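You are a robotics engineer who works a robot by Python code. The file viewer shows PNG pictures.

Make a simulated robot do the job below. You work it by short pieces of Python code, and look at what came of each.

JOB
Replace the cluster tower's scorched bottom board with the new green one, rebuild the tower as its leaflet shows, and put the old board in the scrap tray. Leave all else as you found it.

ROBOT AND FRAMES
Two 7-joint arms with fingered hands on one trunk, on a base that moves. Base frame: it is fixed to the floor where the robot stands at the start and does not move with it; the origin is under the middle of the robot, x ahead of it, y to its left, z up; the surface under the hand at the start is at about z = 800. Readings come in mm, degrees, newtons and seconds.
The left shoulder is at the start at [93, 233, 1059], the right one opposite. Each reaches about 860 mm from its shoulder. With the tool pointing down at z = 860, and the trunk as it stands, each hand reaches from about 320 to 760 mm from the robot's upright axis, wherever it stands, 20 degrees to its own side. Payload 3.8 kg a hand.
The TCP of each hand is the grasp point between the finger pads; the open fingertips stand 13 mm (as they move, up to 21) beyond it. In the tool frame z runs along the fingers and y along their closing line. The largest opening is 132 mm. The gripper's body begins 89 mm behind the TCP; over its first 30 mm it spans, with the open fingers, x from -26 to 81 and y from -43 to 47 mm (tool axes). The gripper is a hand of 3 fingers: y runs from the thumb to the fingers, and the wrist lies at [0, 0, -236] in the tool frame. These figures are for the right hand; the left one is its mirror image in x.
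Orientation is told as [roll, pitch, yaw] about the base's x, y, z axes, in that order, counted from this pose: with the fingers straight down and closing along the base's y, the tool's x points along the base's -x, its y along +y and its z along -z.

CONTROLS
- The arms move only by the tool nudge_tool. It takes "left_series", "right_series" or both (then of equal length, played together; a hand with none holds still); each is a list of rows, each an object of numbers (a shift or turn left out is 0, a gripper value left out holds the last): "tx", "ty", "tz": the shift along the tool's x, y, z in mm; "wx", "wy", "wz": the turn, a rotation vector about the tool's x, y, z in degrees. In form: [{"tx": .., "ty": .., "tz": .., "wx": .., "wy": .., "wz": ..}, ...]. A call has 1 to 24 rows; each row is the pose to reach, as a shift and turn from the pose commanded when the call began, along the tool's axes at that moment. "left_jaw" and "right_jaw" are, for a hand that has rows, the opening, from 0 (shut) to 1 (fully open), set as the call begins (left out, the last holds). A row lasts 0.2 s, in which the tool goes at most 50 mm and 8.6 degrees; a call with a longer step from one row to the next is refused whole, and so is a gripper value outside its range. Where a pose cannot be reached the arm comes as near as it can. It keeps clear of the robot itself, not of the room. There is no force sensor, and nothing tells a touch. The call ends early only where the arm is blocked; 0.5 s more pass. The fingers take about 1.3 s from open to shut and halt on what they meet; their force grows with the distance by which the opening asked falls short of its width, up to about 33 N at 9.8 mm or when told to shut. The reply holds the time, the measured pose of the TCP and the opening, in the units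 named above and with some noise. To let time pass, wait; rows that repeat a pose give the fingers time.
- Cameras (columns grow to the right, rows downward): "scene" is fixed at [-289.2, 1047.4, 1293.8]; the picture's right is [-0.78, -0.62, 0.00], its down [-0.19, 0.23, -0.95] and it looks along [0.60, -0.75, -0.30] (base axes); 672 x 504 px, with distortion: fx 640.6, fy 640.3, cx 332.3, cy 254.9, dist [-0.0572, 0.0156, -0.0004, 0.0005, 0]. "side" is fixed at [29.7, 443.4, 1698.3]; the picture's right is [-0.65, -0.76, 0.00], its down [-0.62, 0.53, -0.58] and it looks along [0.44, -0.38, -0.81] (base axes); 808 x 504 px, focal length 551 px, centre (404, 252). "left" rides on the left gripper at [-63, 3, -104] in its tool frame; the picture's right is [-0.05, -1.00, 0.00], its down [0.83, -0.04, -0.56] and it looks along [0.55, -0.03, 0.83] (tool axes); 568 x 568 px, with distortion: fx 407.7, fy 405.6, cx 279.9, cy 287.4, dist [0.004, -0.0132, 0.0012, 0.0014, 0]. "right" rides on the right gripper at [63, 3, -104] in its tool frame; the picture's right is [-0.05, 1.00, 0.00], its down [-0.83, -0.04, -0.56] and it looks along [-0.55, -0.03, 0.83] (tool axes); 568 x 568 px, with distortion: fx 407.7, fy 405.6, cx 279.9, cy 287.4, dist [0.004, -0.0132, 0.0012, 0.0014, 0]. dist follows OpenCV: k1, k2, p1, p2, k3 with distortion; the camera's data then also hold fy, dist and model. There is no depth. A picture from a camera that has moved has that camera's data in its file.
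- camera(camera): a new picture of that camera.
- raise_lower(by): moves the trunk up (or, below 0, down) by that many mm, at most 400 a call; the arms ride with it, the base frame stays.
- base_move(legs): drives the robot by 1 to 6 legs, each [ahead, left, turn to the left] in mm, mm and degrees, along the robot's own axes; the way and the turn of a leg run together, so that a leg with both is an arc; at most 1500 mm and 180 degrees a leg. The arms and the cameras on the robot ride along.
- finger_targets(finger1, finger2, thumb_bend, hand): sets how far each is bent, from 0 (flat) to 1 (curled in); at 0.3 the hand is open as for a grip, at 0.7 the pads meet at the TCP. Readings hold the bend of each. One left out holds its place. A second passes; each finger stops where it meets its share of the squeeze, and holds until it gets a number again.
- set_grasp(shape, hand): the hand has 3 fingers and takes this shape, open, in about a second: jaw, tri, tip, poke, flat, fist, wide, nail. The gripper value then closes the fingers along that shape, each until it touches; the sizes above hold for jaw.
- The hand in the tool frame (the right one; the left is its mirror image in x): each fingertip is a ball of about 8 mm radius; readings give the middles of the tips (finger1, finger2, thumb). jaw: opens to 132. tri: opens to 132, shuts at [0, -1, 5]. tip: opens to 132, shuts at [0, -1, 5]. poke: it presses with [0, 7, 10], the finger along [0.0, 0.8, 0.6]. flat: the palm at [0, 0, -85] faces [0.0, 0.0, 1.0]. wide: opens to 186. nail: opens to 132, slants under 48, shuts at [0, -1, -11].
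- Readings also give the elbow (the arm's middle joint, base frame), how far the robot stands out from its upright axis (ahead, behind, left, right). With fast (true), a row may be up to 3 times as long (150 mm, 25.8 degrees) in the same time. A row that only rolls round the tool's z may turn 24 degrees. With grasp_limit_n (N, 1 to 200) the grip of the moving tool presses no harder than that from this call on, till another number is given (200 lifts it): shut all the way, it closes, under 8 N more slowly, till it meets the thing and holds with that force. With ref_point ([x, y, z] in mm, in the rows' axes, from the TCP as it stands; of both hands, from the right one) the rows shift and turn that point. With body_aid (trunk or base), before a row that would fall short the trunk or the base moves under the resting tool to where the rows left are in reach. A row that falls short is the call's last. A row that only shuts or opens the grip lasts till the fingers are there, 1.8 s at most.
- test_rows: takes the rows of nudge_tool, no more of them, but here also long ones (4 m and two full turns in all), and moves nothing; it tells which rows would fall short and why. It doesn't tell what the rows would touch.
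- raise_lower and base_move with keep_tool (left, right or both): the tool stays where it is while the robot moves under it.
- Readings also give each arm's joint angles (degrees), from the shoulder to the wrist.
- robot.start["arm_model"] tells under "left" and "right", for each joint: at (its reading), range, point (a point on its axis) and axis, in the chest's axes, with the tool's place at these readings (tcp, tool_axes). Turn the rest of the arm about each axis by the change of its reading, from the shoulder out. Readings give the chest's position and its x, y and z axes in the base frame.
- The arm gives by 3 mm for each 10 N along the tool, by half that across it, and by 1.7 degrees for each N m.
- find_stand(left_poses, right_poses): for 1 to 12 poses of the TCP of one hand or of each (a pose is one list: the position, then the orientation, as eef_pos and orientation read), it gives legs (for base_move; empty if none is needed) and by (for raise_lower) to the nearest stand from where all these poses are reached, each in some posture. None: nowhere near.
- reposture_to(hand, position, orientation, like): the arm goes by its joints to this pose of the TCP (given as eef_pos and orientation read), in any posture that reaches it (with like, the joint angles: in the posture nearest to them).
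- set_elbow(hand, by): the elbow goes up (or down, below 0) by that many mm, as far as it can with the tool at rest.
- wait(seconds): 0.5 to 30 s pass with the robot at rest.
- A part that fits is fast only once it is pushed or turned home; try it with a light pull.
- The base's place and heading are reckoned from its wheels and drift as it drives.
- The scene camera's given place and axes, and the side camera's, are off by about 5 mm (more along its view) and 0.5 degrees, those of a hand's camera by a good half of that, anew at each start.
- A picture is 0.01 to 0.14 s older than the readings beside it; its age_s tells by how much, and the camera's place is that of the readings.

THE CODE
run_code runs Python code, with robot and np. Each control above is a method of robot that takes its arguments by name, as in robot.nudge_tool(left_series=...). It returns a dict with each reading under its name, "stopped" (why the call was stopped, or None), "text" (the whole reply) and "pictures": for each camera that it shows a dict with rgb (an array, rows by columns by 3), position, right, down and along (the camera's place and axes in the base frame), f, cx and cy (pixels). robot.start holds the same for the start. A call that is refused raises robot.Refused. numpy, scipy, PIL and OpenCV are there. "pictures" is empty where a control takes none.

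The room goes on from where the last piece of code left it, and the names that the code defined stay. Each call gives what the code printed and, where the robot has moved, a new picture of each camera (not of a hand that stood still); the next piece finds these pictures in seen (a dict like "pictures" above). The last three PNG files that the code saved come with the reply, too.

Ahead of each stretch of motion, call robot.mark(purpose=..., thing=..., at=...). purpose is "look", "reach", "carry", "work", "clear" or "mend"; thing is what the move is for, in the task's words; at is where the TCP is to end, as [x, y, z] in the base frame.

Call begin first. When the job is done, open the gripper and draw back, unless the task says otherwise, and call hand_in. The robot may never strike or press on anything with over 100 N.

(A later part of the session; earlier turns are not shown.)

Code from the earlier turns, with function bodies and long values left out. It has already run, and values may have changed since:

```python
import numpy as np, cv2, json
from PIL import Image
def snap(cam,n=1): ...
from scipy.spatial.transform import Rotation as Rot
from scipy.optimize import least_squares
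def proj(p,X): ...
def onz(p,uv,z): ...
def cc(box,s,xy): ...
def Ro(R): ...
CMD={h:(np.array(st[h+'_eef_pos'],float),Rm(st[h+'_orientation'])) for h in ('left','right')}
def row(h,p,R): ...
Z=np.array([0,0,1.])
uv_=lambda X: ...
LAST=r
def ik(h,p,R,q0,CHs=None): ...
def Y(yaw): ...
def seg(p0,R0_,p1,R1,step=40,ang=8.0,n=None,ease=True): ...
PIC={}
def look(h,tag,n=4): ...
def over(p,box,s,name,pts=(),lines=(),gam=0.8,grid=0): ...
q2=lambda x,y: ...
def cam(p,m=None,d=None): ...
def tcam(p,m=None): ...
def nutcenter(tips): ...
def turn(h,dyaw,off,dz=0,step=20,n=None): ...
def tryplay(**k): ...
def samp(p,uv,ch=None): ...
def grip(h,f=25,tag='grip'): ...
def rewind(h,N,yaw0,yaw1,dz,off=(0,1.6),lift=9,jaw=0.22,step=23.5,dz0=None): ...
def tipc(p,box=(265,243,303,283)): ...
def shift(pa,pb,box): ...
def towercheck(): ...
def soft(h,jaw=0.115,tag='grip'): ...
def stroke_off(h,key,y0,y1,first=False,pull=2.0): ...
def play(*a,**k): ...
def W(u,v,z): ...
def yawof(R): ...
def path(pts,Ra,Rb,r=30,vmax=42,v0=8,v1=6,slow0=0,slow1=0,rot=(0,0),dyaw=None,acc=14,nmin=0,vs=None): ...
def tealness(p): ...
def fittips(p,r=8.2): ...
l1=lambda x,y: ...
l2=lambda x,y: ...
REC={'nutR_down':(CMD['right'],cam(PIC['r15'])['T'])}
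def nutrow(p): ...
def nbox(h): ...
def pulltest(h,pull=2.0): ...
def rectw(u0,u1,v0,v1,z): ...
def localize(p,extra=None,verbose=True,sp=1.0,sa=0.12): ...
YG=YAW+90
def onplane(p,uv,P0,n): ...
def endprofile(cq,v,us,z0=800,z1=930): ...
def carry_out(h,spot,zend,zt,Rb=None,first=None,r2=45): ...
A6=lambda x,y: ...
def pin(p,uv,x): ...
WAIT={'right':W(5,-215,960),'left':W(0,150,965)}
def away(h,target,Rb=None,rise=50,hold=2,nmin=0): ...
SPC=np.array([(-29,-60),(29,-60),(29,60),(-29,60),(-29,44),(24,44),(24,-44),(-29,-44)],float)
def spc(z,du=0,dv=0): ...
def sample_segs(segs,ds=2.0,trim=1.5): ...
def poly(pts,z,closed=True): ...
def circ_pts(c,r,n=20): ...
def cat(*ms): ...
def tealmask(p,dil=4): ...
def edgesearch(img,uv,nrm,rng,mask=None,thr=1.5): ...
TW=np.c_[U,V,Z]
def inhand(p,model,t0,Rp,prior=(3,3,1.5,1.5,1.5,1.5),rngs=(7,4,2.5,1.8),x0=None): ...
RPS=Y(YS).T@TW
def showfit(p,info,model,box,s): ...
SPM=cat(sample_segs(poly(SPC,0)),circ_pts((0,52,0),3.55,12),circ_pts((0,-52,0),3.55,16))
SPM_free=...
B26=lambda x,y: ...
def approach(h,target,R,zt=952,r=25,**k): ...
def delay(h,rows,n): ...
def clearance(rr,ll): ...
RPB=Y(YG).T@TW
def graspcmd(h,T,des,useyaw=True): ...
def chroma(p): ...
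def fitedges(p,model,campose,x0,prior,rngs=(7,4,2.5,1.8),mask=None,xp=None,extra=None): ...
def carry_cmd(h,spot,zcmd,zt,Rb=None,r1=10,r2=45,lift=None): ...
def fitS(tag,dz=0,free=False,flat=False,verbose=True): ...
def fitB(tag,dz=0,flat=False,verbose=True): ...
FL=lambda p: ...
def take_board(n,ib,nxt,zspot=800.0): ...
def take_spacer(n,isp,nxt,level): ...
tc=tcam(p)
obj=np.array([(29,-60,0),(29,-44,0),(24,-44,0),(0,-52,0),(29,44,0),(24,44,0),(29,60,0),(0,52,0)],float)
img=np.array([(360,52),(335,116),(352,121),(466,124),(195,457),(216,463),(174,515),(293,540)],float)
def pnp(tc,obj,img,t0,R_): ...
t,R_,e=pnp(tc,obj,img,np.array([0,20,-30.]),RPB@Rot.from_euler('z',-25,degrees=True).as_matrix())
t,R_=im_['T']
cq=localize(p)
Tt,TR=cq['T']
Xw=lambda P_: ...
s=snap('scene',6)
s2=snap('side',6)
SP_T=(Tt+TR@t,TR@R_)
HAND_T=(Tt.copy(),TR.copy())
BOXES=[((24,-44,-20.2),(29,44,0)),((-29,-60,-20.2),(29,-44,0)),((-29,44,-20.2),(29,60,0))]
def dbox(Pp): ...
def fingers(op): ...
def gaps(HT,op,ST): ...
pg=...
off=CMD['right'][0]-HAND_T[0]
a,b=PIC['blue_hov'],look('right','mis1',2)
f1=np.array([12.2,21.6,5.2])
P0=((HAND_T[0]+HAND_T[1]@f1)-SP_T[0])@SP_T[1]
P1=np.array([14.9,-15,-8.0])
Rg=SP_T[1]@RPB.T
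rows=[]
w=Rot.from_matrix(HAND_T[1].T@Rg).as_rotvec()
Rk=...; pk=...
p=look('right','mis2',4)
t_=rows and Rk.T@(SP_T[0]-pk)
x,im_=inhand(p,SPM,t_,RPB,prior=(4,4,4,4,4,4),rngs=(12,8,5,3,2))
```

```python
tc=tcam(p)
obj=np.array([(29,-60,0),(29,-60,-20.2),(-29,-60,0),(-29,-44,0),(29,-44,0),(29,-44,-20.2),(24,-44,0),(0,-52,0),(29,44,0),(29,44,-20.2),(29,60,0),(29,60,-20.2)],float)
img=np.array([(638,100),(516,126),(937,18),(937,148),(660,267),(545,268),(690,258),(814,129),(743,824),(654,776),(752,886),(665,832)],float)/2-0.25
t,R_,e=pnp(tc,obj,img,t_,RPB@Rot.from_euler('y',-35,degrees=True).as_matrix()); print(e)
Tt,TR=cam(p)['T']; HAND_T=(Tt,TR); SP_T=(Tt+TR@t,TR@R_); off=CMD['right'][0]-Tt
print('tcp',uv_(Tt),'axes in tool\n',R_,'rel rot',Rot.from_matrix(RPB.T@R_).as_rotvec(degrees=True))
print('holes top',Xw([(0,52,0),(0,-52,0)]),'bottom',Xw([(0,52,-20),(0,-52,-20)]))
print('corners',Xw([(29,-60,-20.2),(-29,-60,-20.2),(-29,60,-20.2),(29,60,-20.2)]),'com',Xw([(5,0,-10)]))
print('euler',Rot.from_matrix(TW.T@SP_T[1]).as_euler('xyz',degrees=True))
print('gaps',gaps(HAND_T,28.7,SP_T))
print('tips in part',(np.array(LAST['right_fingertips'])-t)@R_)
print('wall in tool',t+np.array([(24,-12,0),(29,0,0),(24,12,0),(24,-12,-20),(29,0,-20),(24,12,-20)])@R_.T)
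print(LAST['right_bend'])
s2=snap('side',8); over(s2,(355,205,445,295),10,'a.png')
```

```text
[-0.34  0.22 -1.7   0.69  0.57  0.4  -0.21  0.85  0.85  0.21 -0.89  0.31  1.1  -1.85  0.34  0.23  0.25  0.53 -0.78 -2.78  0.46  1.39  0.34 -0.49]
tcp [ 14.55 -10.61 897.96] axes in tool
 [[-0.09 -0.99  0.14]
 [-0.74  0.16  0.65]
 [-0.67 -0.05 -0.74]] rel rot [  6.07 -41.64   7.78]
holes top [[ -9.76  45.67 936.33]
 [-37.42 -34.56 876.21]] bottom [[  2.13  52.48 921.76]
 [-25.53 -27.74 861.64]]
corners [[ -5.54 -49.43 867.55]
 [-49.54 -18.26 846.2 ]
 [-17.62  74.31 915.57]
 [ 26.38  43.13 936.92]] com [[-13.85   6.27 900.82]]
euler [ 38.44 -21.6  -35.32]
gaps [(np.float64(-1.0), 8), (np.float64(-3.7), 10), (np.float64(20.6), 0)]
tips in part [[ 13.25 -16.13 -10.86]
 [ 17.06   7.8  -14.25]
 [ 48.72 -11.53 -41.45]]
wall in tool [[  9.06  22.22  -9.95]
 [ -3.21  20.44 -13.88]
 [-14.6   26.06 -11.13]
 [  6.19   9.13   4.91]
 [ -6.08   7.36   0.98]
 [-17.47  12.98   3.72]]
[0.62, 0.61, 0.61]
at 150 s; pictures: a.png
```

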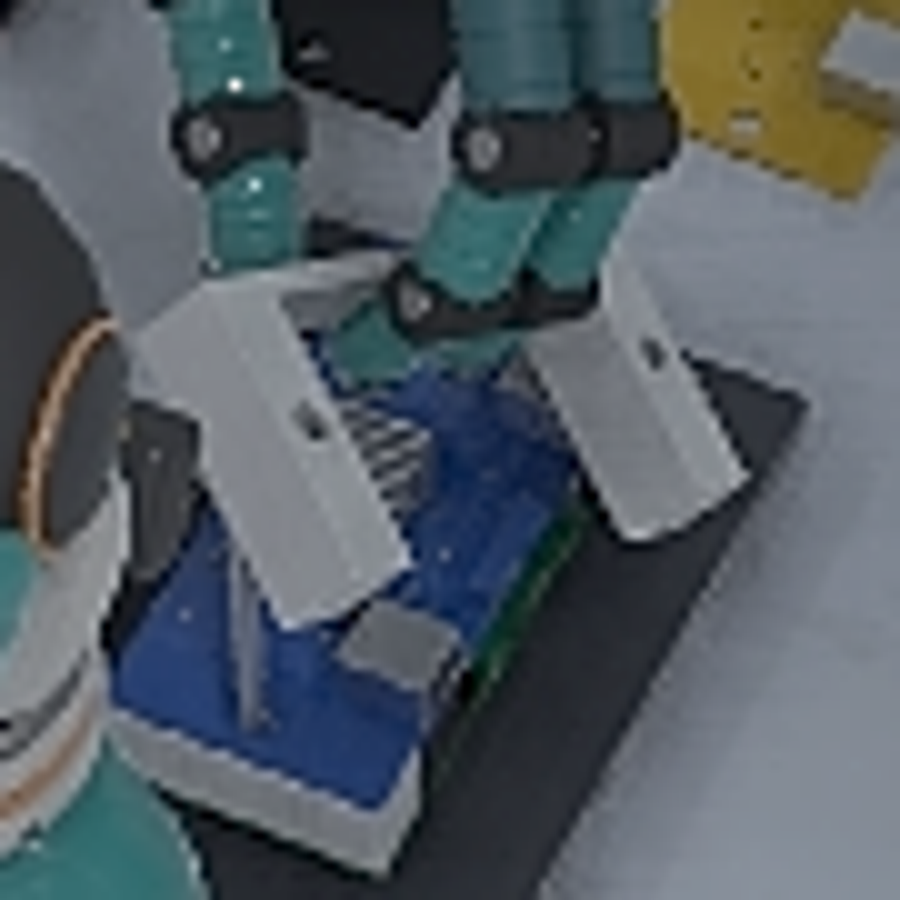

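```python
fm=np.array([0,21.6,5.0]); P0=((HAND_T[0]+HAND_T[1]@fm)-SP_T[0])@SP_T[1]; print(P0)
def rodgap(HT,op,v=-52):
    o=[]
    rod=np.array([W(0,v,z) for z in np.arange(850,925.6,1.5)]); rt=(rod-HT[0])@HT[1]
    for P_,r_ in fingers(op): o.append((np.linalg.norm(P_[:,None]-rt[None],axis=2)-r_[:,None]-2.5).min().round(1))
    return o,rt[-1].round(0)
Rg=SP_T[1]@RPB.T; w=Rot.from_matrix(HAND_T[1].T@Rg).as_rotvec()*0.93; P1=P0+[0.5,0,1.0]
rows=[];
for f in (0.1,0.25,0.42,0.6,0.77,0.91,1.0):
    Pk=P0+(P1-P0)*f; Rk=HAND_T[1]@Rot.from_rotvec(w*f).as_matrix(); pk=SP_T[0]+SP_T[1]@Pk-Rk@fm
    print(f,[float(g_[0]) for g_ in gaps((pk,Rk),28.7,SP_T)],uv_(pk),rodgap((pk,Rk),28.7),rodgap((pk,Rk),28.7,52)[0])
    rows.append((pk+off,CMD['right'][1]@HAND_T[1].T@Rk))
print(Ro(rows[-1][1]),uv_(pk-236*Rk[:,2]))
print(robot.test_rows(right_series=[row('right',*x) for x in rows])['text'][:250])
print(ik('right',*rows[-1],np.array(LAST['right_joint angles'])))
```

```text
[ 15.26  -3.91 -12.8 ]
0.1 [-0.2, -2.6, 20.4] [ 14.37 -11.22 899.46] ([np.float64(23.8), np.float64(36.5), np.float64(34.2)], array([ 24.,   6., -44.])) [np.float64(52.7), np.float64(33.6), np.float64(66.3)]
0.25 [0.9, -1.1, 20.3] [ 13.93 -12.08 901.69] ([np.float64(28.3), np.float64(39.8), np.float64(31.6)], array([ 23.,   1., -42.])) [np.float64(52.7), np.float64(33.7), np.float64(68.0)]
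0.42 [1.1, -0.5, 20.5] [ 13.15 -12.97 904.19] ([np.float64(30.7), np.float64(43.2), np.float64(28.2)], array([ 23.,  -3., -40.])) [np.float64(52.8), np.float64(33.8), np.float64(69.5)]
0.6 [0.8, -0.4, 21.2] [ 12.04 -13.78 906.75] ([np.float64(31.6), np.float64(45.2), np.float64(24.0)], array([ 23.,  -8., -37.])) [np.float64(52.8), np.float64(33.9), np.float64(70.8)]
0.77 [0.5, -0.3, 22.1] [ 10.71 -14.43 909.07] ([np.float64(31.4), np.float64(47.1), np.float64(20.0)], array([ 23., -12., -33.])) [np.float64(52.9), np.float64(34.0), np.float64(71.6)]
0.91 [0.2, -0.2, 22.8] [  9.44 -14.87 910.88] ([np.float64(31.2), np.float64(48.5), np.float64(17.0)], array([ 23., -15., -30.])) [np.float64(53.0), np.float64(34.0), np.float64(72.0)]
1.0 [0.1, -0.1, 23.0] [  8.54 -15.1  911.99] ([np.float64(31.1), np.float64(48.6), np.float64(15.4)], array([ 23., -17., -28.])) [np.float64(53.1), np.float64(34.1), np.float64(72.1)]
[-23.1  -35.18  93.43] [-122.05 -100.54 1089.02]
every row is in reach
right fingertips at the last pose, as now bent (base frame): [[488.0, 61.0, 893.0], [487.0, 81.0, 907.0], [529.0, 63.0, 916.0]]
(array([  76.68,   45.86,  -25.42,  144.  ,   53.81, -105.98,  -68.14]), np.float64(0.4103464728739816), array([ 539.02, -271.22,  907.74]))
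at 150 s; pictures: scene, side
```

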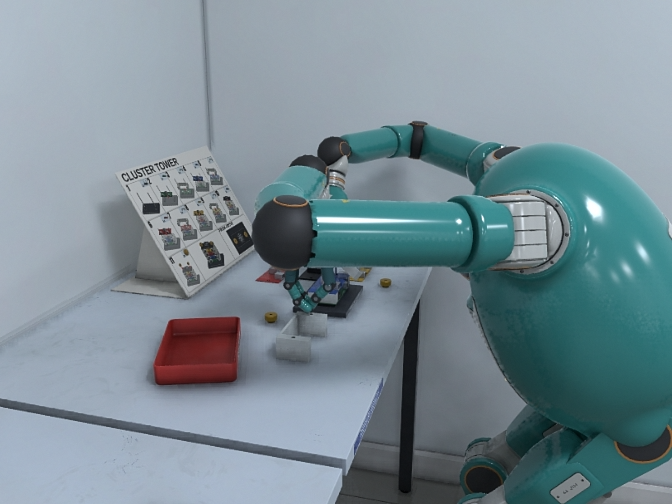

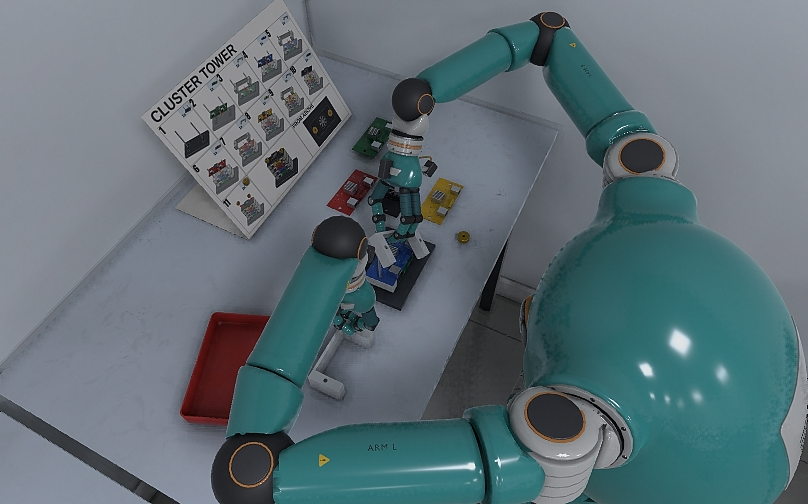

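```python
play(right=[CMD['right']]*3,rj=0.15); p=look('right','mis3',4)
over(p,(0,0,568,568),2,'a.png')
```

```text
right t 151.5 pos [510.7  71.8 897.7] ori [19.9, -29.8, 85.3] err [ 0.69 -0.08 -0.09] [-0.03 -0.37  0.23] w 19.7 tips [[12.9, 18.0, 5.3], [-12.1, 19.0, 6.0], [0.7, -19.0, 3.2]] q [108.6, 74.5, -70.1, 115.6, 117.2, -59.6, -96.3]
at 152 s; pictures: scene, right, side, a.png
```

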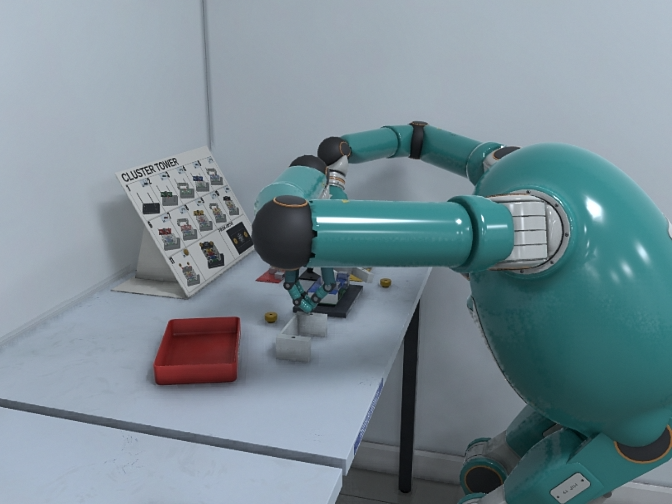

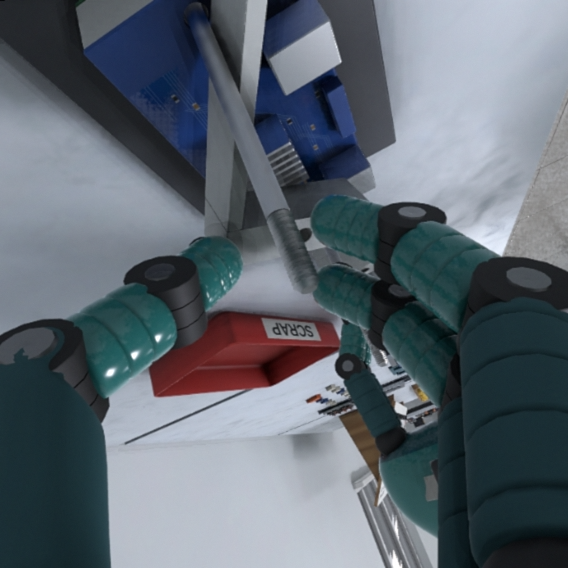

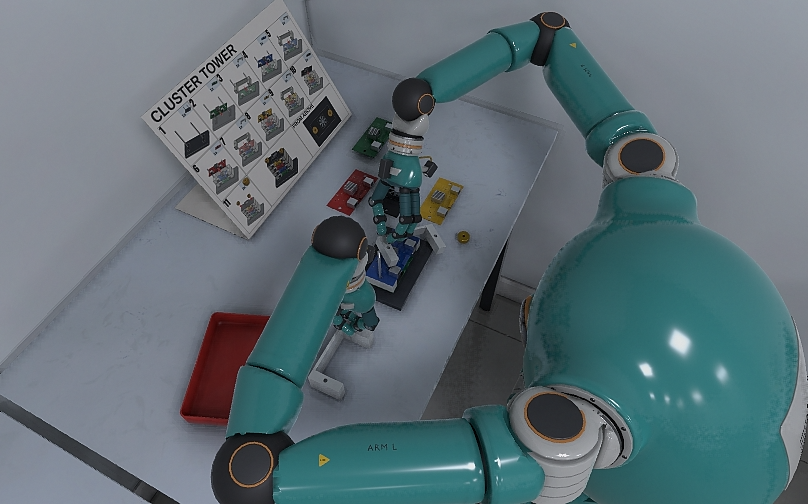

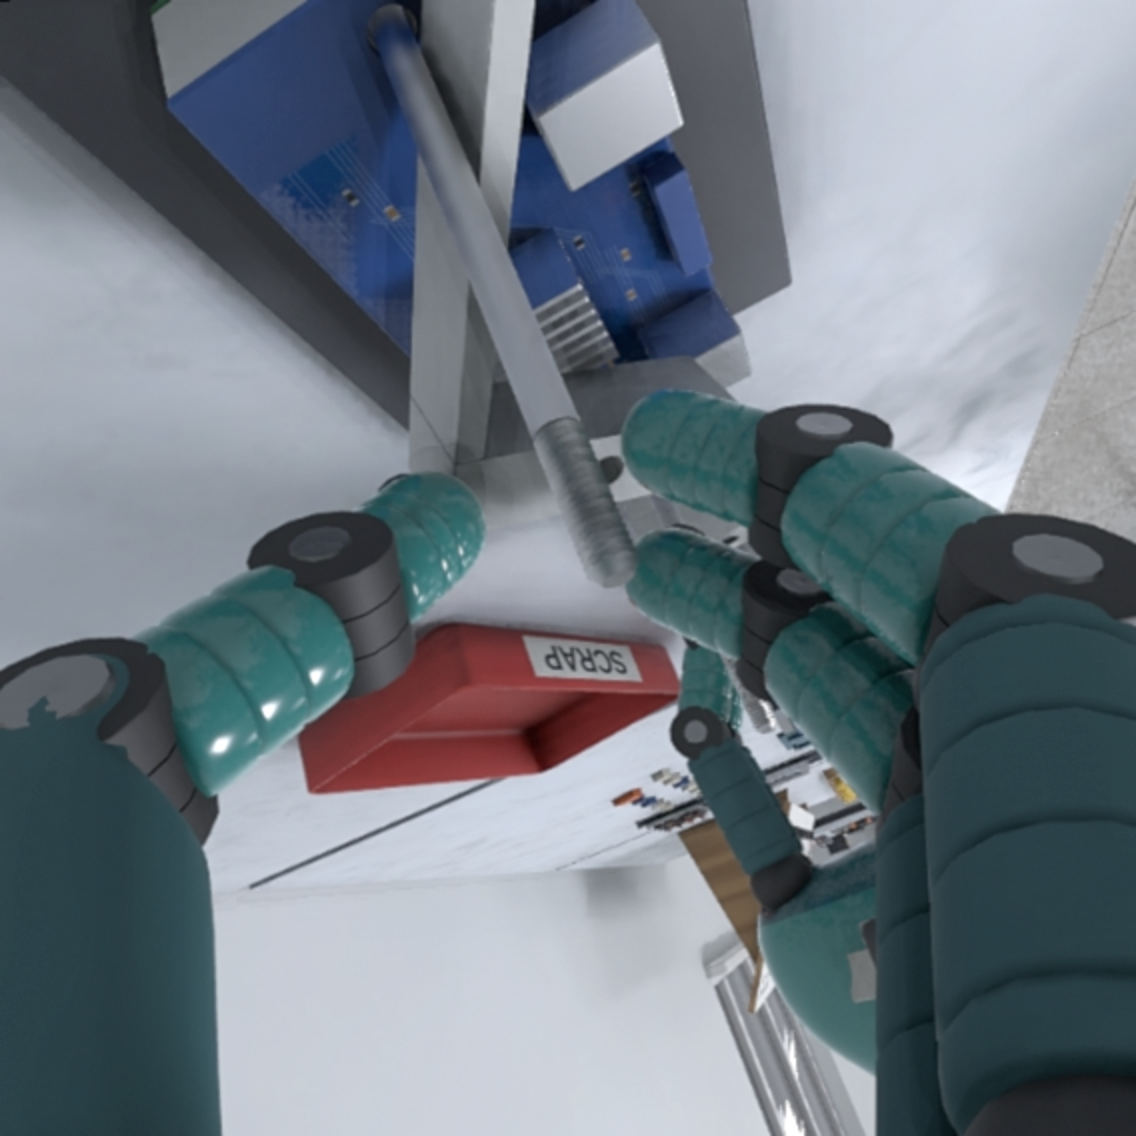

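```python
p0,Ra=CMD['right']; pe=W(0,-12,945)
rows=seg(p0,Ra,pe,Y(YG),n=7)
for x in rows: print(rodgap((x[0]-off,x[1]),20)[0],end=' ')
robot.mark(purpose='mend',thing='slipped spacer',at=FL(pe))
pl,Rl=CMD['left']
ll=path([pl,pl+Z*50,WAIT['left']],Rl,Rl,r=30,v0=10,v1=10)
play(right=rows,left=ll); p=look('right','mis4',6); look('left','l15',2)
over(p,(100,0,500,400),3,'a.png')
s=snap('scene',6); s2=snap('side',6)
Image.fromarray(np.hstack([over(s,(285,235,385,335),7,None),over(s2,(350,200,450,300),7,None)])).save('b.png'); towercheck()
```

```text
[np.float64(23.3), np.float64(39.2), np.float64(33.2)] [np.float64(24.0), np.float64(41.5), np.float64(33.3)] [np.float64(25.4), np.float64(43.9), np.float64(33.7)] [np.float64(24.7), np.float64(45.7), np.float64(35.1)] [np.float64(23.6), np.float64(45.5), np.float64(34.7)] [np.float64(23.5), np.float64(45.4), np.float64(35.0)] [np.float64(25.1), np.float64(45.8), np.float64(36.6)]  right t 153.4 pos [498.9  63.8 944.4] ori [0.1, 0.1, 113.7] err [ 0.7  -1.31 -0.6 ] [-0.13  0.05  0.01] w 19.7 tips [[12.9, 18.0, 5.3], [-12.1, 19.0, 6.0], [0.7, -19.0, 3.2]] q [129.4, 56.5, -75.9, 110.0, 108.7, -91.8, -97.1]
 left t 153.4 pos [414.  242.7 954.8] ori [-0.2, 0.0, -66.5] err [-0.47 -0.8  -0.2 ] [-0.08  0.18 -0.19] w 0.1 tips [[-12.6, 1.5, 3.0], [12.7, 0.8, 4.2], [-0.1, -1.3, 2.1]] q [117.5, 65.9, -60.6, 115.9, -73.0, 101.3, -100.5]
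[('side FL', array([1.09, 3.91], dtype=float32), 0.31), ('side NL', array([ 0.14, -0.26], dtype=float32), 0.99), ('side NR', array([-1.47, -0.53], dtype=float32), 0.76), ('scene FL', array([ 0.99, -1.92], dtype=float32), 0.8), ('scene NL', array([-0.  , -0.12], dtype=float32), 1.0), ('scene NR', array([-1.66,  0.21], dtype=float32), 0.71)]
at 153 s; pictures: scene, right, left, side, a.png, b.png
```

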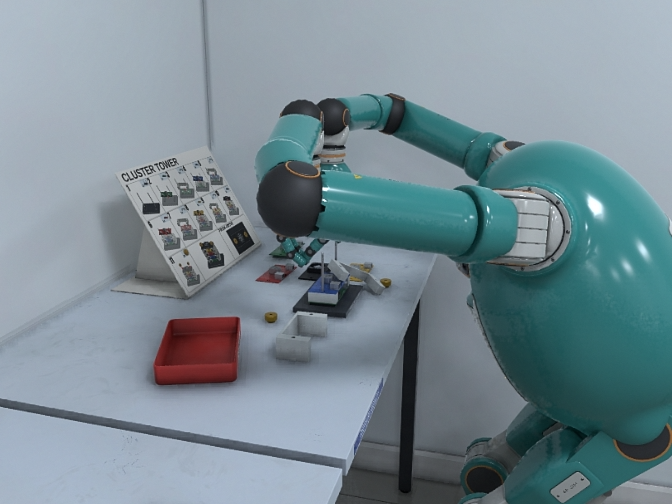

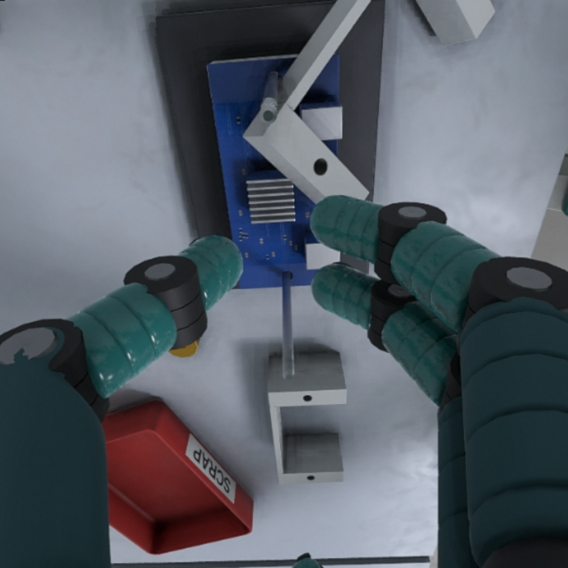

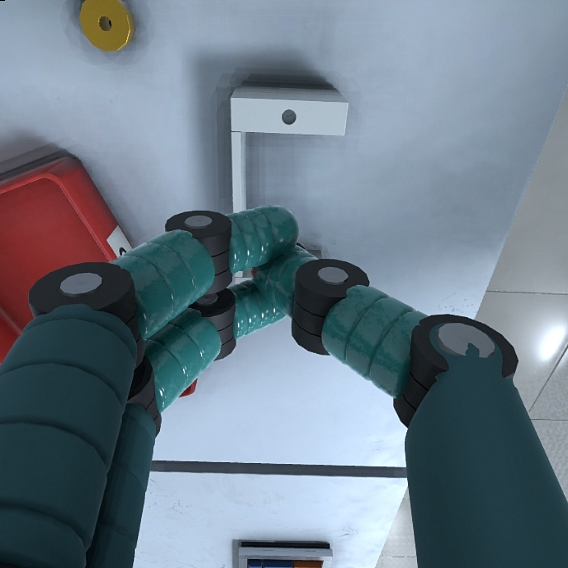

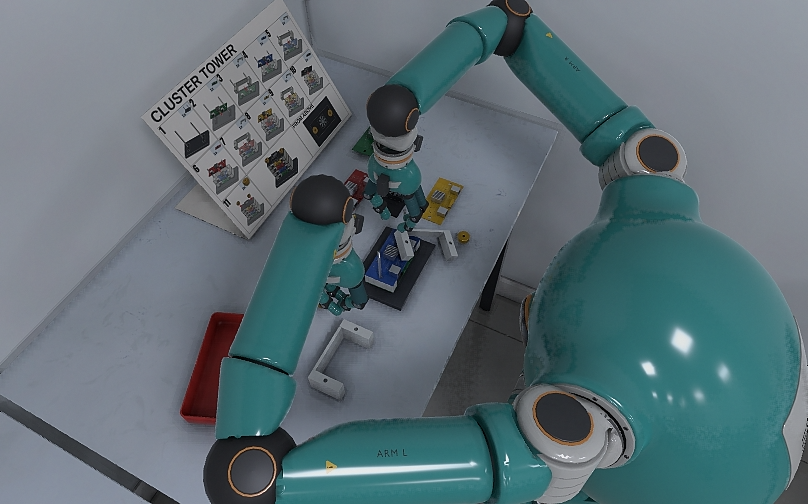

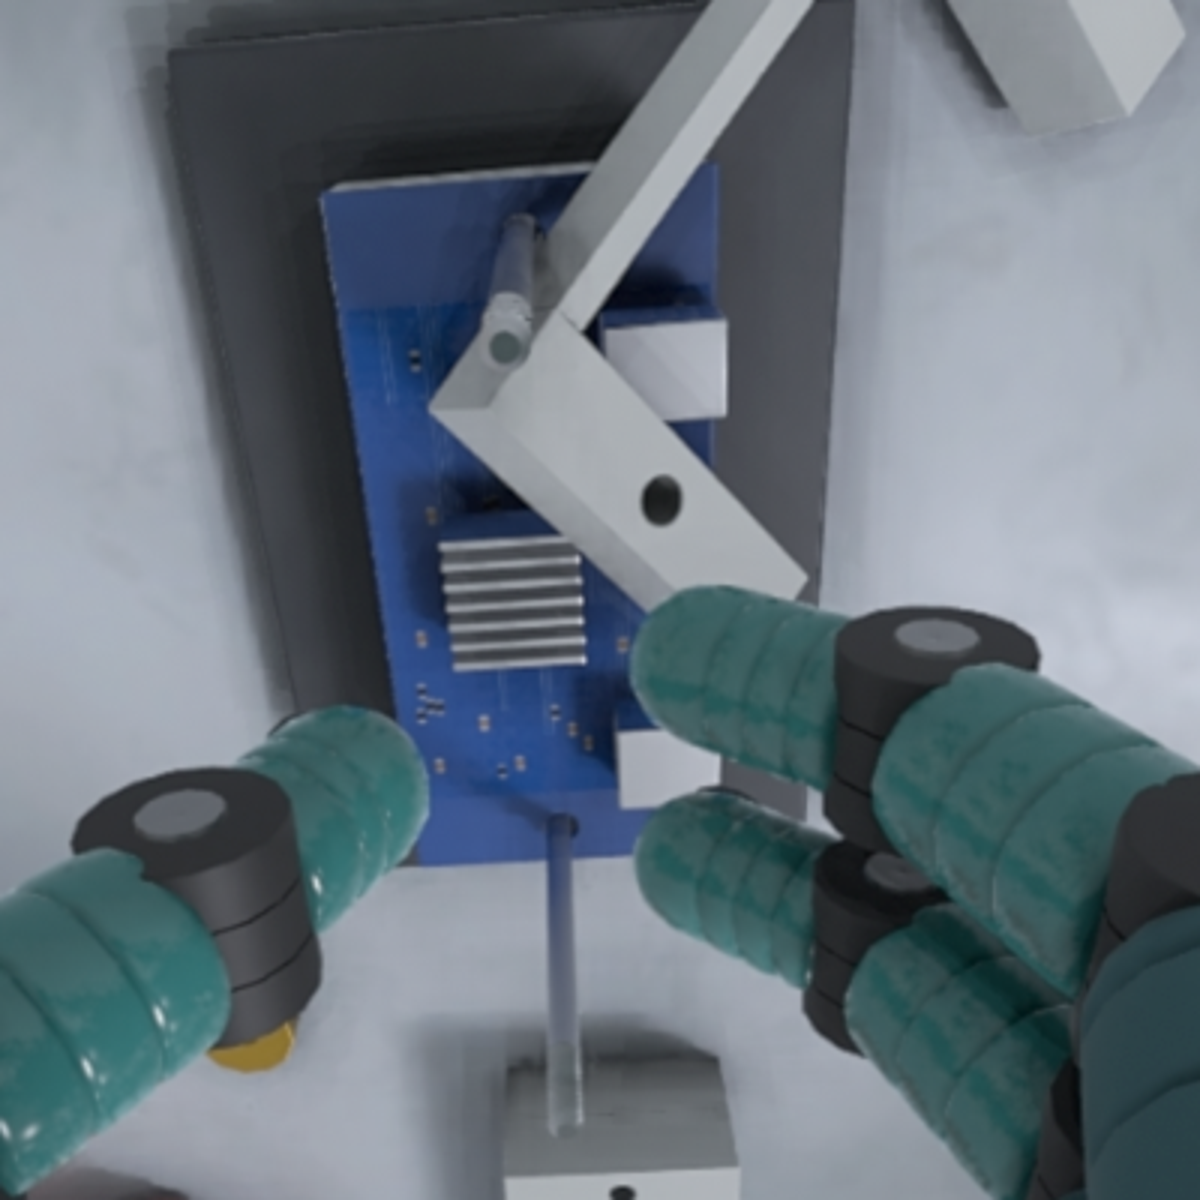

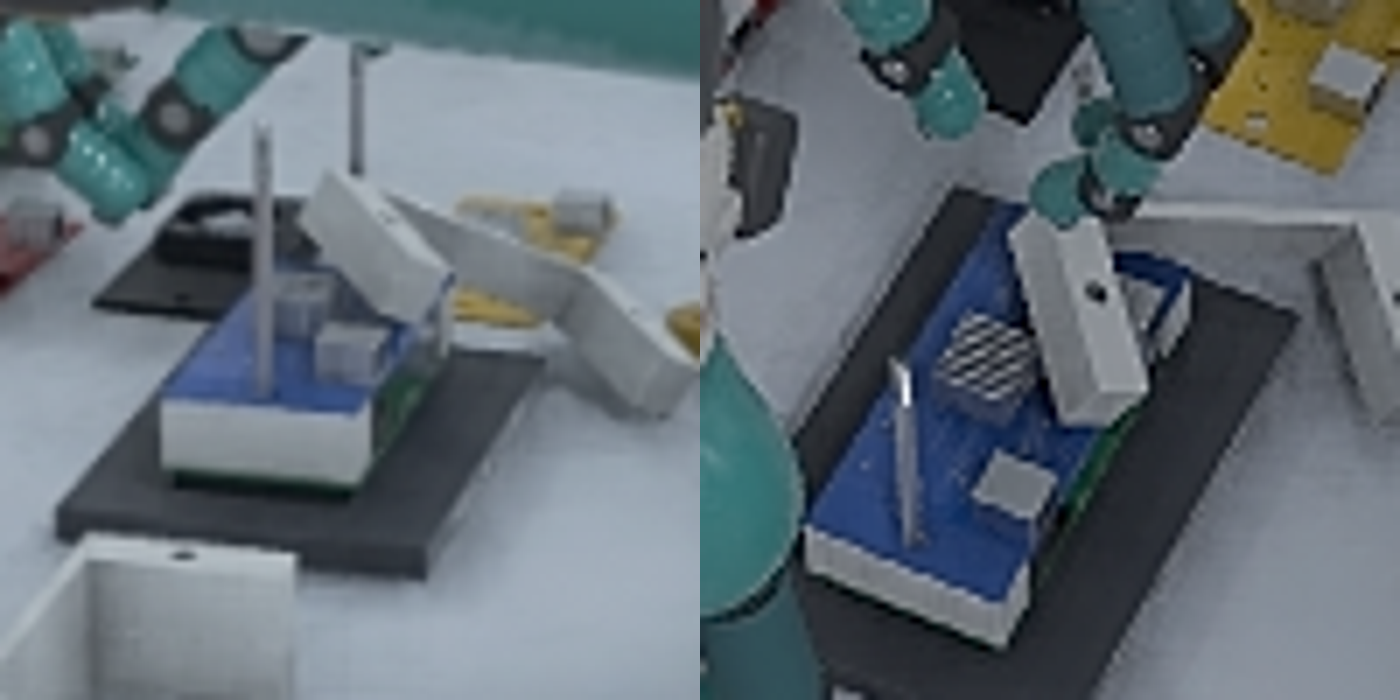

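```python
cq=localize(p); 
obj=np.array([(29,60,0),(29,60,-20.2),(29,44,0),(24,44,0),(-29,44,0),(0,52,0),(-29,-44,0),(-29,-60,0),(-29,-44,-20.2)],float)
img=np.array([cc((100,0),3,x) for x in [(492,406),(430,408),(563,312),(584,333),(808,577),(661,500),(1128,115),(1186,35),(1027,133)]])
t,R_,e=pnp(cq,obj,img,W(-40,-55,850),TW@Rot.from_euler('xyz',[20,-20,-40],degrees=True).as_matrix()); print(e)
SP_T=(t,R_); Xw=lambda P_:uv_(SP_T[0]+np.array(P_,float)@SP_T[1].T)
print('euler',Rot.from_matrix(TW.T@R_).as_euler('xyz',degrees=True),'axes (tower frame)\n',TW.T@R_)
print('bottom corners',Xw([(29,-60,-20.2),(-29,-60,-20.2),(-29,-44,-20.2),(-29,60,-20.2),(-29,44,-20.2),(29,60,-20.2)]))
print('wall top',Xw([(26.5,v,0) for v in (-44,-22,0,22,44)]),'com',Xw([(5,0,-10)]))
L=[SP_T[0]+np.c_[SPC,np.full(8,z)]@R_.T for z in (0,-20.2)]
Image.fromarray(np.hstack([over(s,(295,240,395,320),8,None,lines=[proj(s,x) for x in L]),over(s2,(380,205,480,285),8,None,lines=[proj(s2,x) for x in L])])).save('a.png')
print('nutR',uv_(onz(cam(PIC['r18']),[420,270],815)),uv_(REC['nutR_down'][1][0]))
```

```text
n 25 d [ 0.41 -1.    0.63  0.08 -0.02 -0.11] med 0.4 true [499.45  64.14 944.17] true-cmd [ 1.25 -0.97 -0.83] true-read [ 0.55  0.34 -0.23]
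[-0.49  1.21 -0.18 -0.69 -0.71 -1.14  0.69  0.92 -0.24 -0.84  0.92 -0.08  0.17  0.26  0.04 -0.48 -0.16  0.8 ]
euler [ 27.35 -12.66 -49.19] axes (tower frame)
 [[ 0.64  0.61 -0.47]
 [-0.74  0.66 -0.15]
 [ 0.22  0.45  0.87]]
bottom corners [[ -57.59 -112.34  811.13]
 [ -94.58  -69.51  798.42]
 [ -84.88  -59.01  805.59]
 [ -21.8     9.29  852.21]
 [ -31.5    -1.22  845.03]
 [  15.19  -33.54  864.91]]
wall top [[ -59.08 -103.08  835.26]
 [ -45.73  -88.63  845.12]
 [ -32.39  -74.18  854.98]
 [ -19.05  -59.74  864.84]
 [  -5.7   -45.29  874.7 ]] com [[-41.35 -56.78 841.6 ]]
nutR [ -90.1 -120.7  815. ] [ -92.66 -123.24  817.04]
at 153 s; pictures: a.png
```

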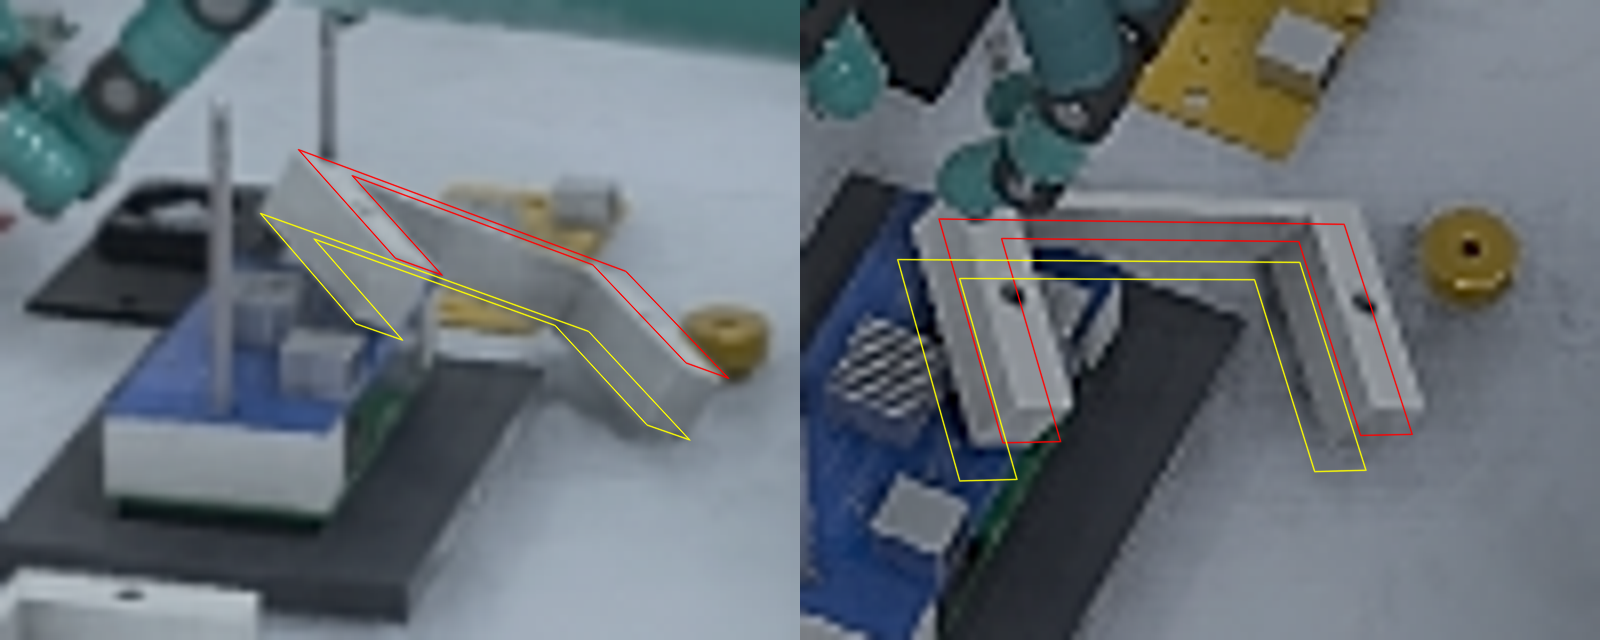

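```python
def legpose(ST,k_pitch=1.0,k_roll=1.0,dv=0,dzp=0):
    Rp=ST[1]; e=Rot.from_matrix(TW.T@Rp).as_euler('xyz',degrees=True)
    Rq=TW@Rot.from_euler('xyz',[e[0]*k_pitch,e[1]*k_roll,e[2]],degrees=True).as_matrix()
    Rg=Rq@RPS.T; tip=ST[0]+Rp@np.array([0.5,-46.9+dv,-4.6+dzp]); return tip-Rg@[0,0,4.6],Rg
for kp,kr in ((1,1),(0.7,0.8),(0.5,0.7)):
    pg,Rg=legpose(SP_T,kp,kr); pre=pg-Rg[:,2]*45
    rows=path([CMD['left'][0],W(-80,20,955),W(-105,-90,930),pre],CMD['left'][1],Rg,r=50)
    rows=rows[::max(1,len(rows)//12)]+[(pre,Rg),(pg,Rg)]
    print(kp,kr,uv_(pg),Ro(Rg),'wrist',uv_(pg-236*Rg[:,2])); print(robot.test_rows(left_series=[row('left',*x) for x in rows])['text'][:330])
    print(ik('left',pg,Rg,np.array(LAST['left_joint angles'])))
```

```text
1 1 [-77.41 -85.78 828.26] [  14.19   26.63 -109.03] wrist [-189.48 -121.87 1032.8 ]
every row is in reach
left fingertips at the last pose, as now bent (base frame): [[456.0, -44.0, 822.0], [462.0, -23.0, 831.0], [455.0, -33.0, 827.0]]
(array([ 129.98,    6.3 ,  -85.16,  102.1 , -104.53,  100.25, -103.11]), np.float64(0.00730285954860564), array([ 384.08,  179.79, 1098.31]))
0.7 0.8 [-76.87 -85.49 828.56] [  10.7    18.83 -112.01] wrist [-161.06 -106.4  1048.04]
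every row is in reach
left fingertips at the last pose, as now bent (base frame): [[455.0, -44.0, 823.0], [463.0, -23.0, 830.0], [456.0, -32.0, 827.0]]
(array([ 127.16,   11.03,  -81.94,  103.08, -102.11,   95.98, -108.37]), np.float64(0.006598262856406435), array([ 384.9 ,  209.81, 1091.91]))
0.5 0.7 [-76.5  -85.27 828.69] [   9.11   13.51 -113.35] wrist [-141.81  -95.   1055.27]
every row is in reach
left fingertips at the last pose, as now bent (base frame): [[455.0, -44.0, 824.0], [463.0, -22.0, 829.0], [456.0, -32.0, 827.0]]
(array([ 125.04,   13.98,  -79.87,  103.5 , -100.4 ,   93.22, -111.78]), np.float64(0.006201783371430949), array([ 384.04,  229.21, 1085.51]))
at 153 s; pictures: scene, side
```

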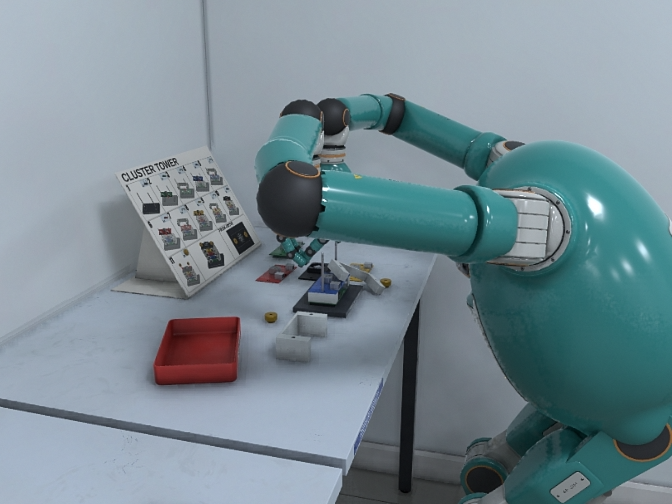

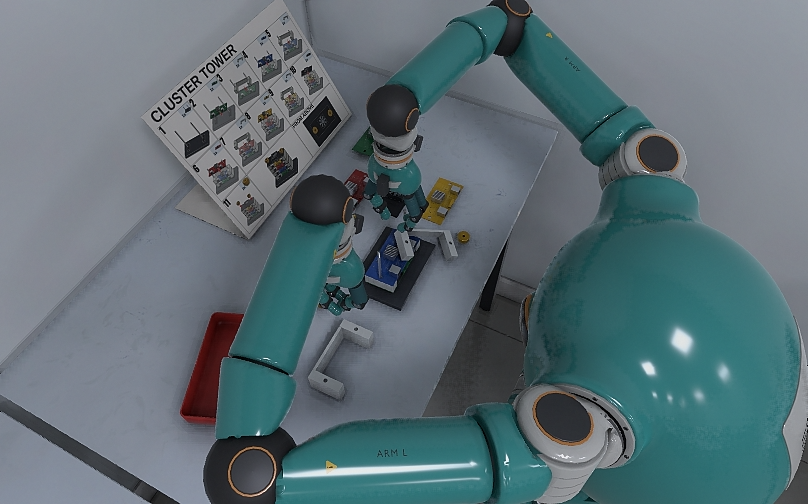

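```python
pg,Rg=legpose(SP_T,0.8,1.0); pre=pg-Rg[:,2]*32
pr,Rr=CMD['right']; rr=path([pr,pr+Z*15,W(90,-200,965)],Rr,Y(YG),r=12,v0=10,v1=10)
ll=delay('left',path([CMD['left'][0],W(-75,30,955),pre-Rg[:,2]*60,pre],CMD['left'][1],Rg,r=45,v0=10,v1=6,rot=(0,20)),2)
print(clearance(rr,ll)); print(np.array([uv_(x[0]) for x in ll]).round(0).tolist())
robot.mark(purpose='mend',thing='slipped spacer',at=FL(pre))
play(right=rr,left=ll,lj=0.55,rj=0.21); p=look('left','mis5',6)
Tt,TR=cam(p)['T']; x,im_=inhand(p,SPM_free,TR.T@(SP_T[0]-Tt),TR.T@SP_T[1],prior=(4,4,4,3,3,3),rngs=(12,8,5,3,2)); print(x,im_['n'],im_['inl'],im_['med'])
Image.fromarray(showfit(p,im_,SPM_free,(80,80,480,480),2.6)).save('a.png')
```

```text
[203. 231. 257. 276. 289. 294. 287. 267. 249. 236. 224. 216. 212.]
[[-5.0, 185.0, 955.0], [-5.0, 185.0, 955.0], [-11.0, 171.0, 955.0], [-23.0, 145.0, 955.0], [-39.0, 111.0, 955.0], [-55.0, 75.0, 955.0], [-70.0, 38.0, 953.0], [-84.0, 2.0, 945.0], [-96.0, -33.0, 933.0], [-106.0, -68.0, 919.0], [-104.0, -89.0, 890.0], [-95.0, -89.0, 868.0], [-90.0, -88.0, 857.0]]
 right t 156.3 pos [655.7 -70.9 965.6] ori [0.1, 0.0, 113.6] err [-0.45 -0.01  0.6 ] [-0.04  0.09 -0.09] w 27.3 tips [[12.1, 22.1, 4.3], [-12.1, 22.0, 5.9], [0.2, -22.9, 4.0]] q [124.8, 76.9, -76.3, 96.2, 106.6, -98.1, -131.3]
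 left t 156.3 pos [445.2 -41.8 859.6] ori [13.5, 21.3, -110.3] err [-0.89 -0.66  2.18] [0.02 0.1  0.21] w 72.7 tips [[-12.5, 44.9, 4.7], [11.7, 43.2, 5.2], [-0.6, -45.0, 4.3]] q [138.0, 10.8, -84.7, 105.1, -95.4, 92.2, -103.1]
[ 0.35  1.57  0.61  1.16  1.61 -0.55] 295 283 0.2
at 156 s; pictures: scene, right, left, side, a.png
```

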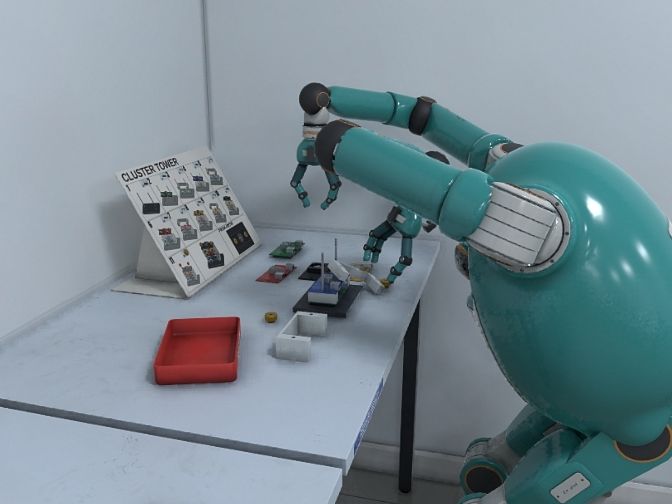

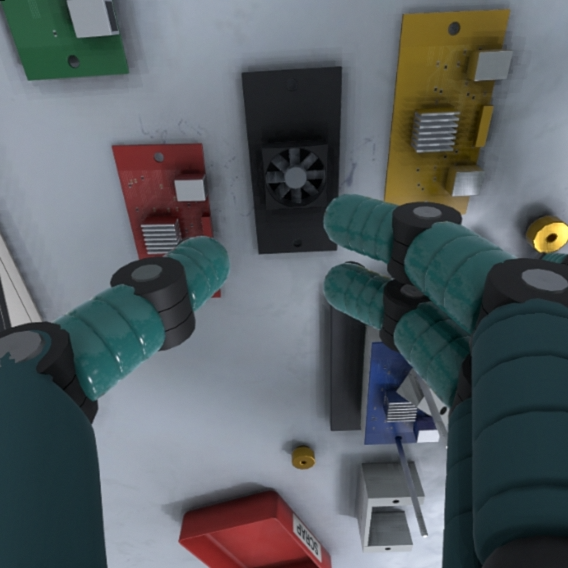

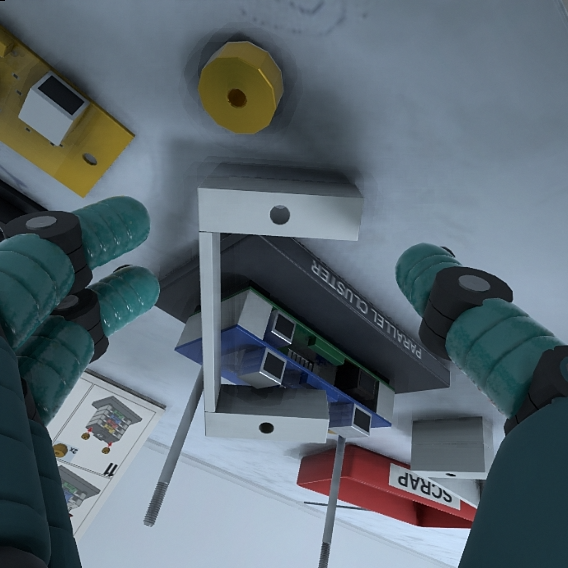

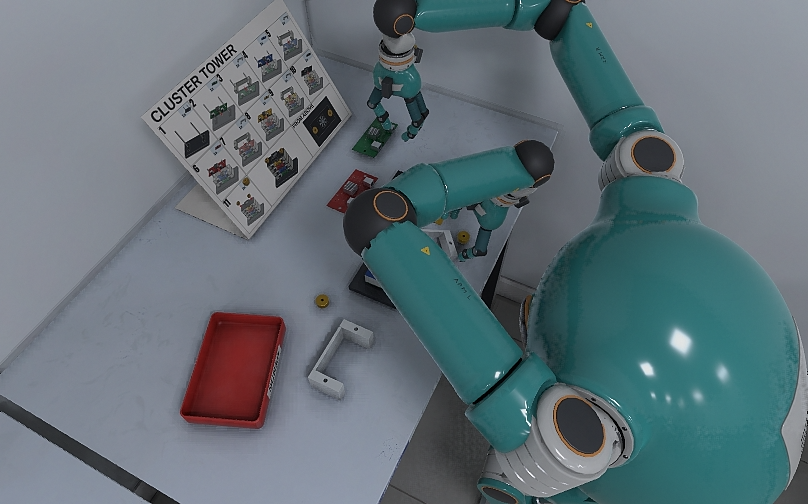

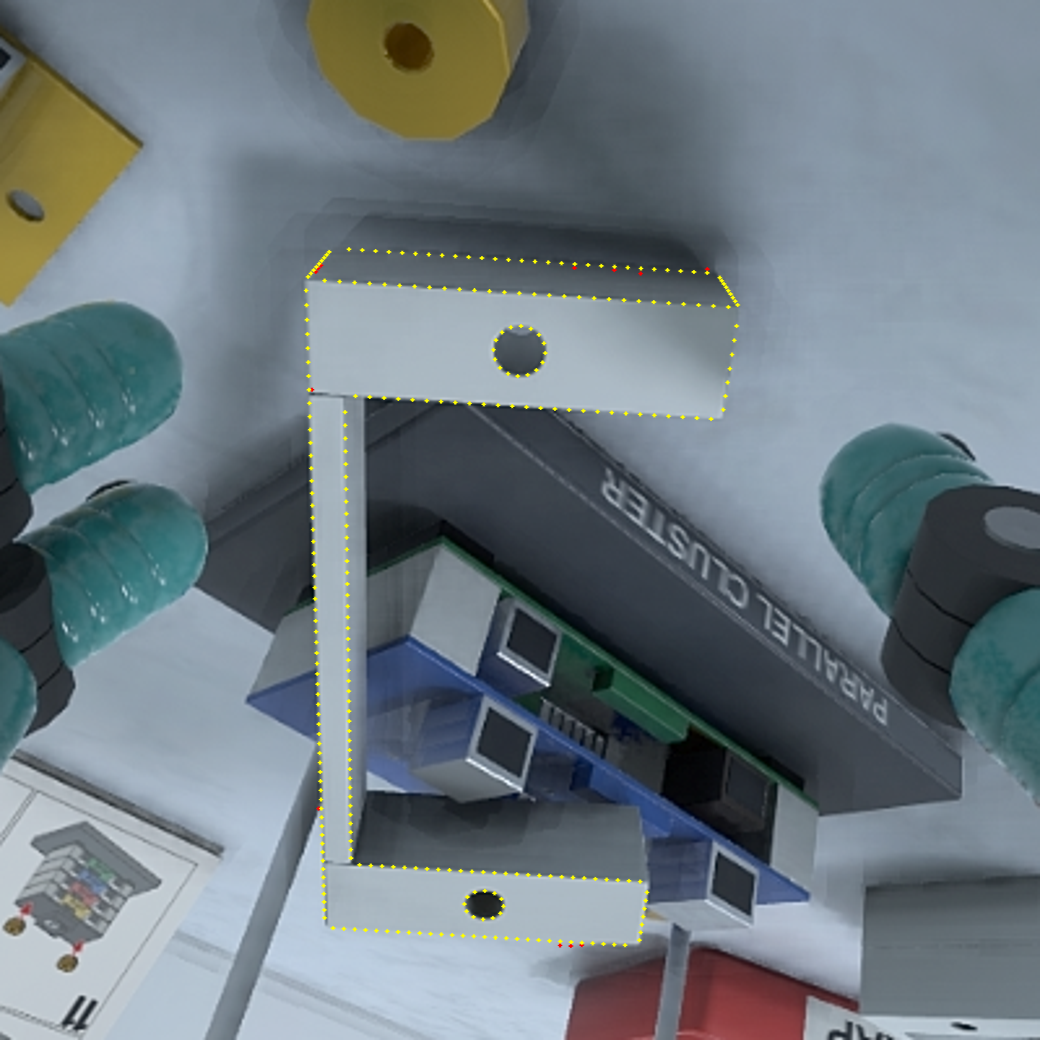

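```python
def incmd(h,T): p0,Ra=CMD[h]; return p0+Ra@T[0],Ra@T[1]
STc=incmd('left',im_['T']); pg,Rg=legpose(STc,0.8,1.0,dzp=-0.5)
robot.mark(purpose='mend',thing='slipped spacer',at=FL(pg))
play(left=path([CMD['left'][0],pg],CMD['left'][1],Rg,v0=8,v1=3,nmin=5)); p=look('left','mis6',3)
x,im_=inhand(p,SPM_free,Rg.T@(STc[0]-pg),Rg.T@STc[1],prior=(3,3,3,2,2,2)); print(x,im_['n'],im_['inl'],im_['med'])
print('tips in part',(p['tips']-im_['T'][0])@im_['T'][1])
if abs(x[1])<1.5 and abs(x[2])<2 and im_['inl']>200:
    grip('left',25); p=look('left','mis7',3)
    x,im_=inhand(p,SPM_free,*im_['T'],prior=(3,3,3,2,2,2)); print(x,im_['n'],im_['inl'],im_['med'])
Image.fromarray(showfit(p,im_,SPM_free,(80,130,480,530),2.2)).save('a.png')
```

```text
left t 157.6 pos [457.8 -31.8 828.4] ori [12.1, 22.0, -110.7] err [ 0.54 -0.73  0.06] [-0.34  0.06  0.01] w 72.7 tips [[-12.5, 44.9, 4.7], [11.7, 43.2, 5.2], [-0.6, -45.0, 4.3]] q [135.2, 10.3, -88.3, 103.0, -97.9, 90.5, -105.0]
[-0.67 -0.09  1.4   0.22  0.22  0.09] 285 275 0.2
tips in part [[ 46.   -59.35  -4.95]
 [ 44.35 -35.33  -7.95]
 [-43.87 -47.34  -6.12]]
grip left t 159.1 pos [457.6 -31.6 828.6] ori [12.1, 22.0, -110.6] err [ 0.34 -0.53  0.26] [-0.34  0.05  0.11] w 52.2 tips [[-12.0, 34.2, 5.0], [11.8, 35.0, 5.2], [0.3, -33.8, 4.0]] q [135.2, 10.3, -88.3, 103.1, -97.9, 90.5, -104.9]
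[ 0.92 -0.29  0.07 -0.36  0.8   0.73] 263 251 0.22
at 159 s; pictures: scene, left, side, a.png
```

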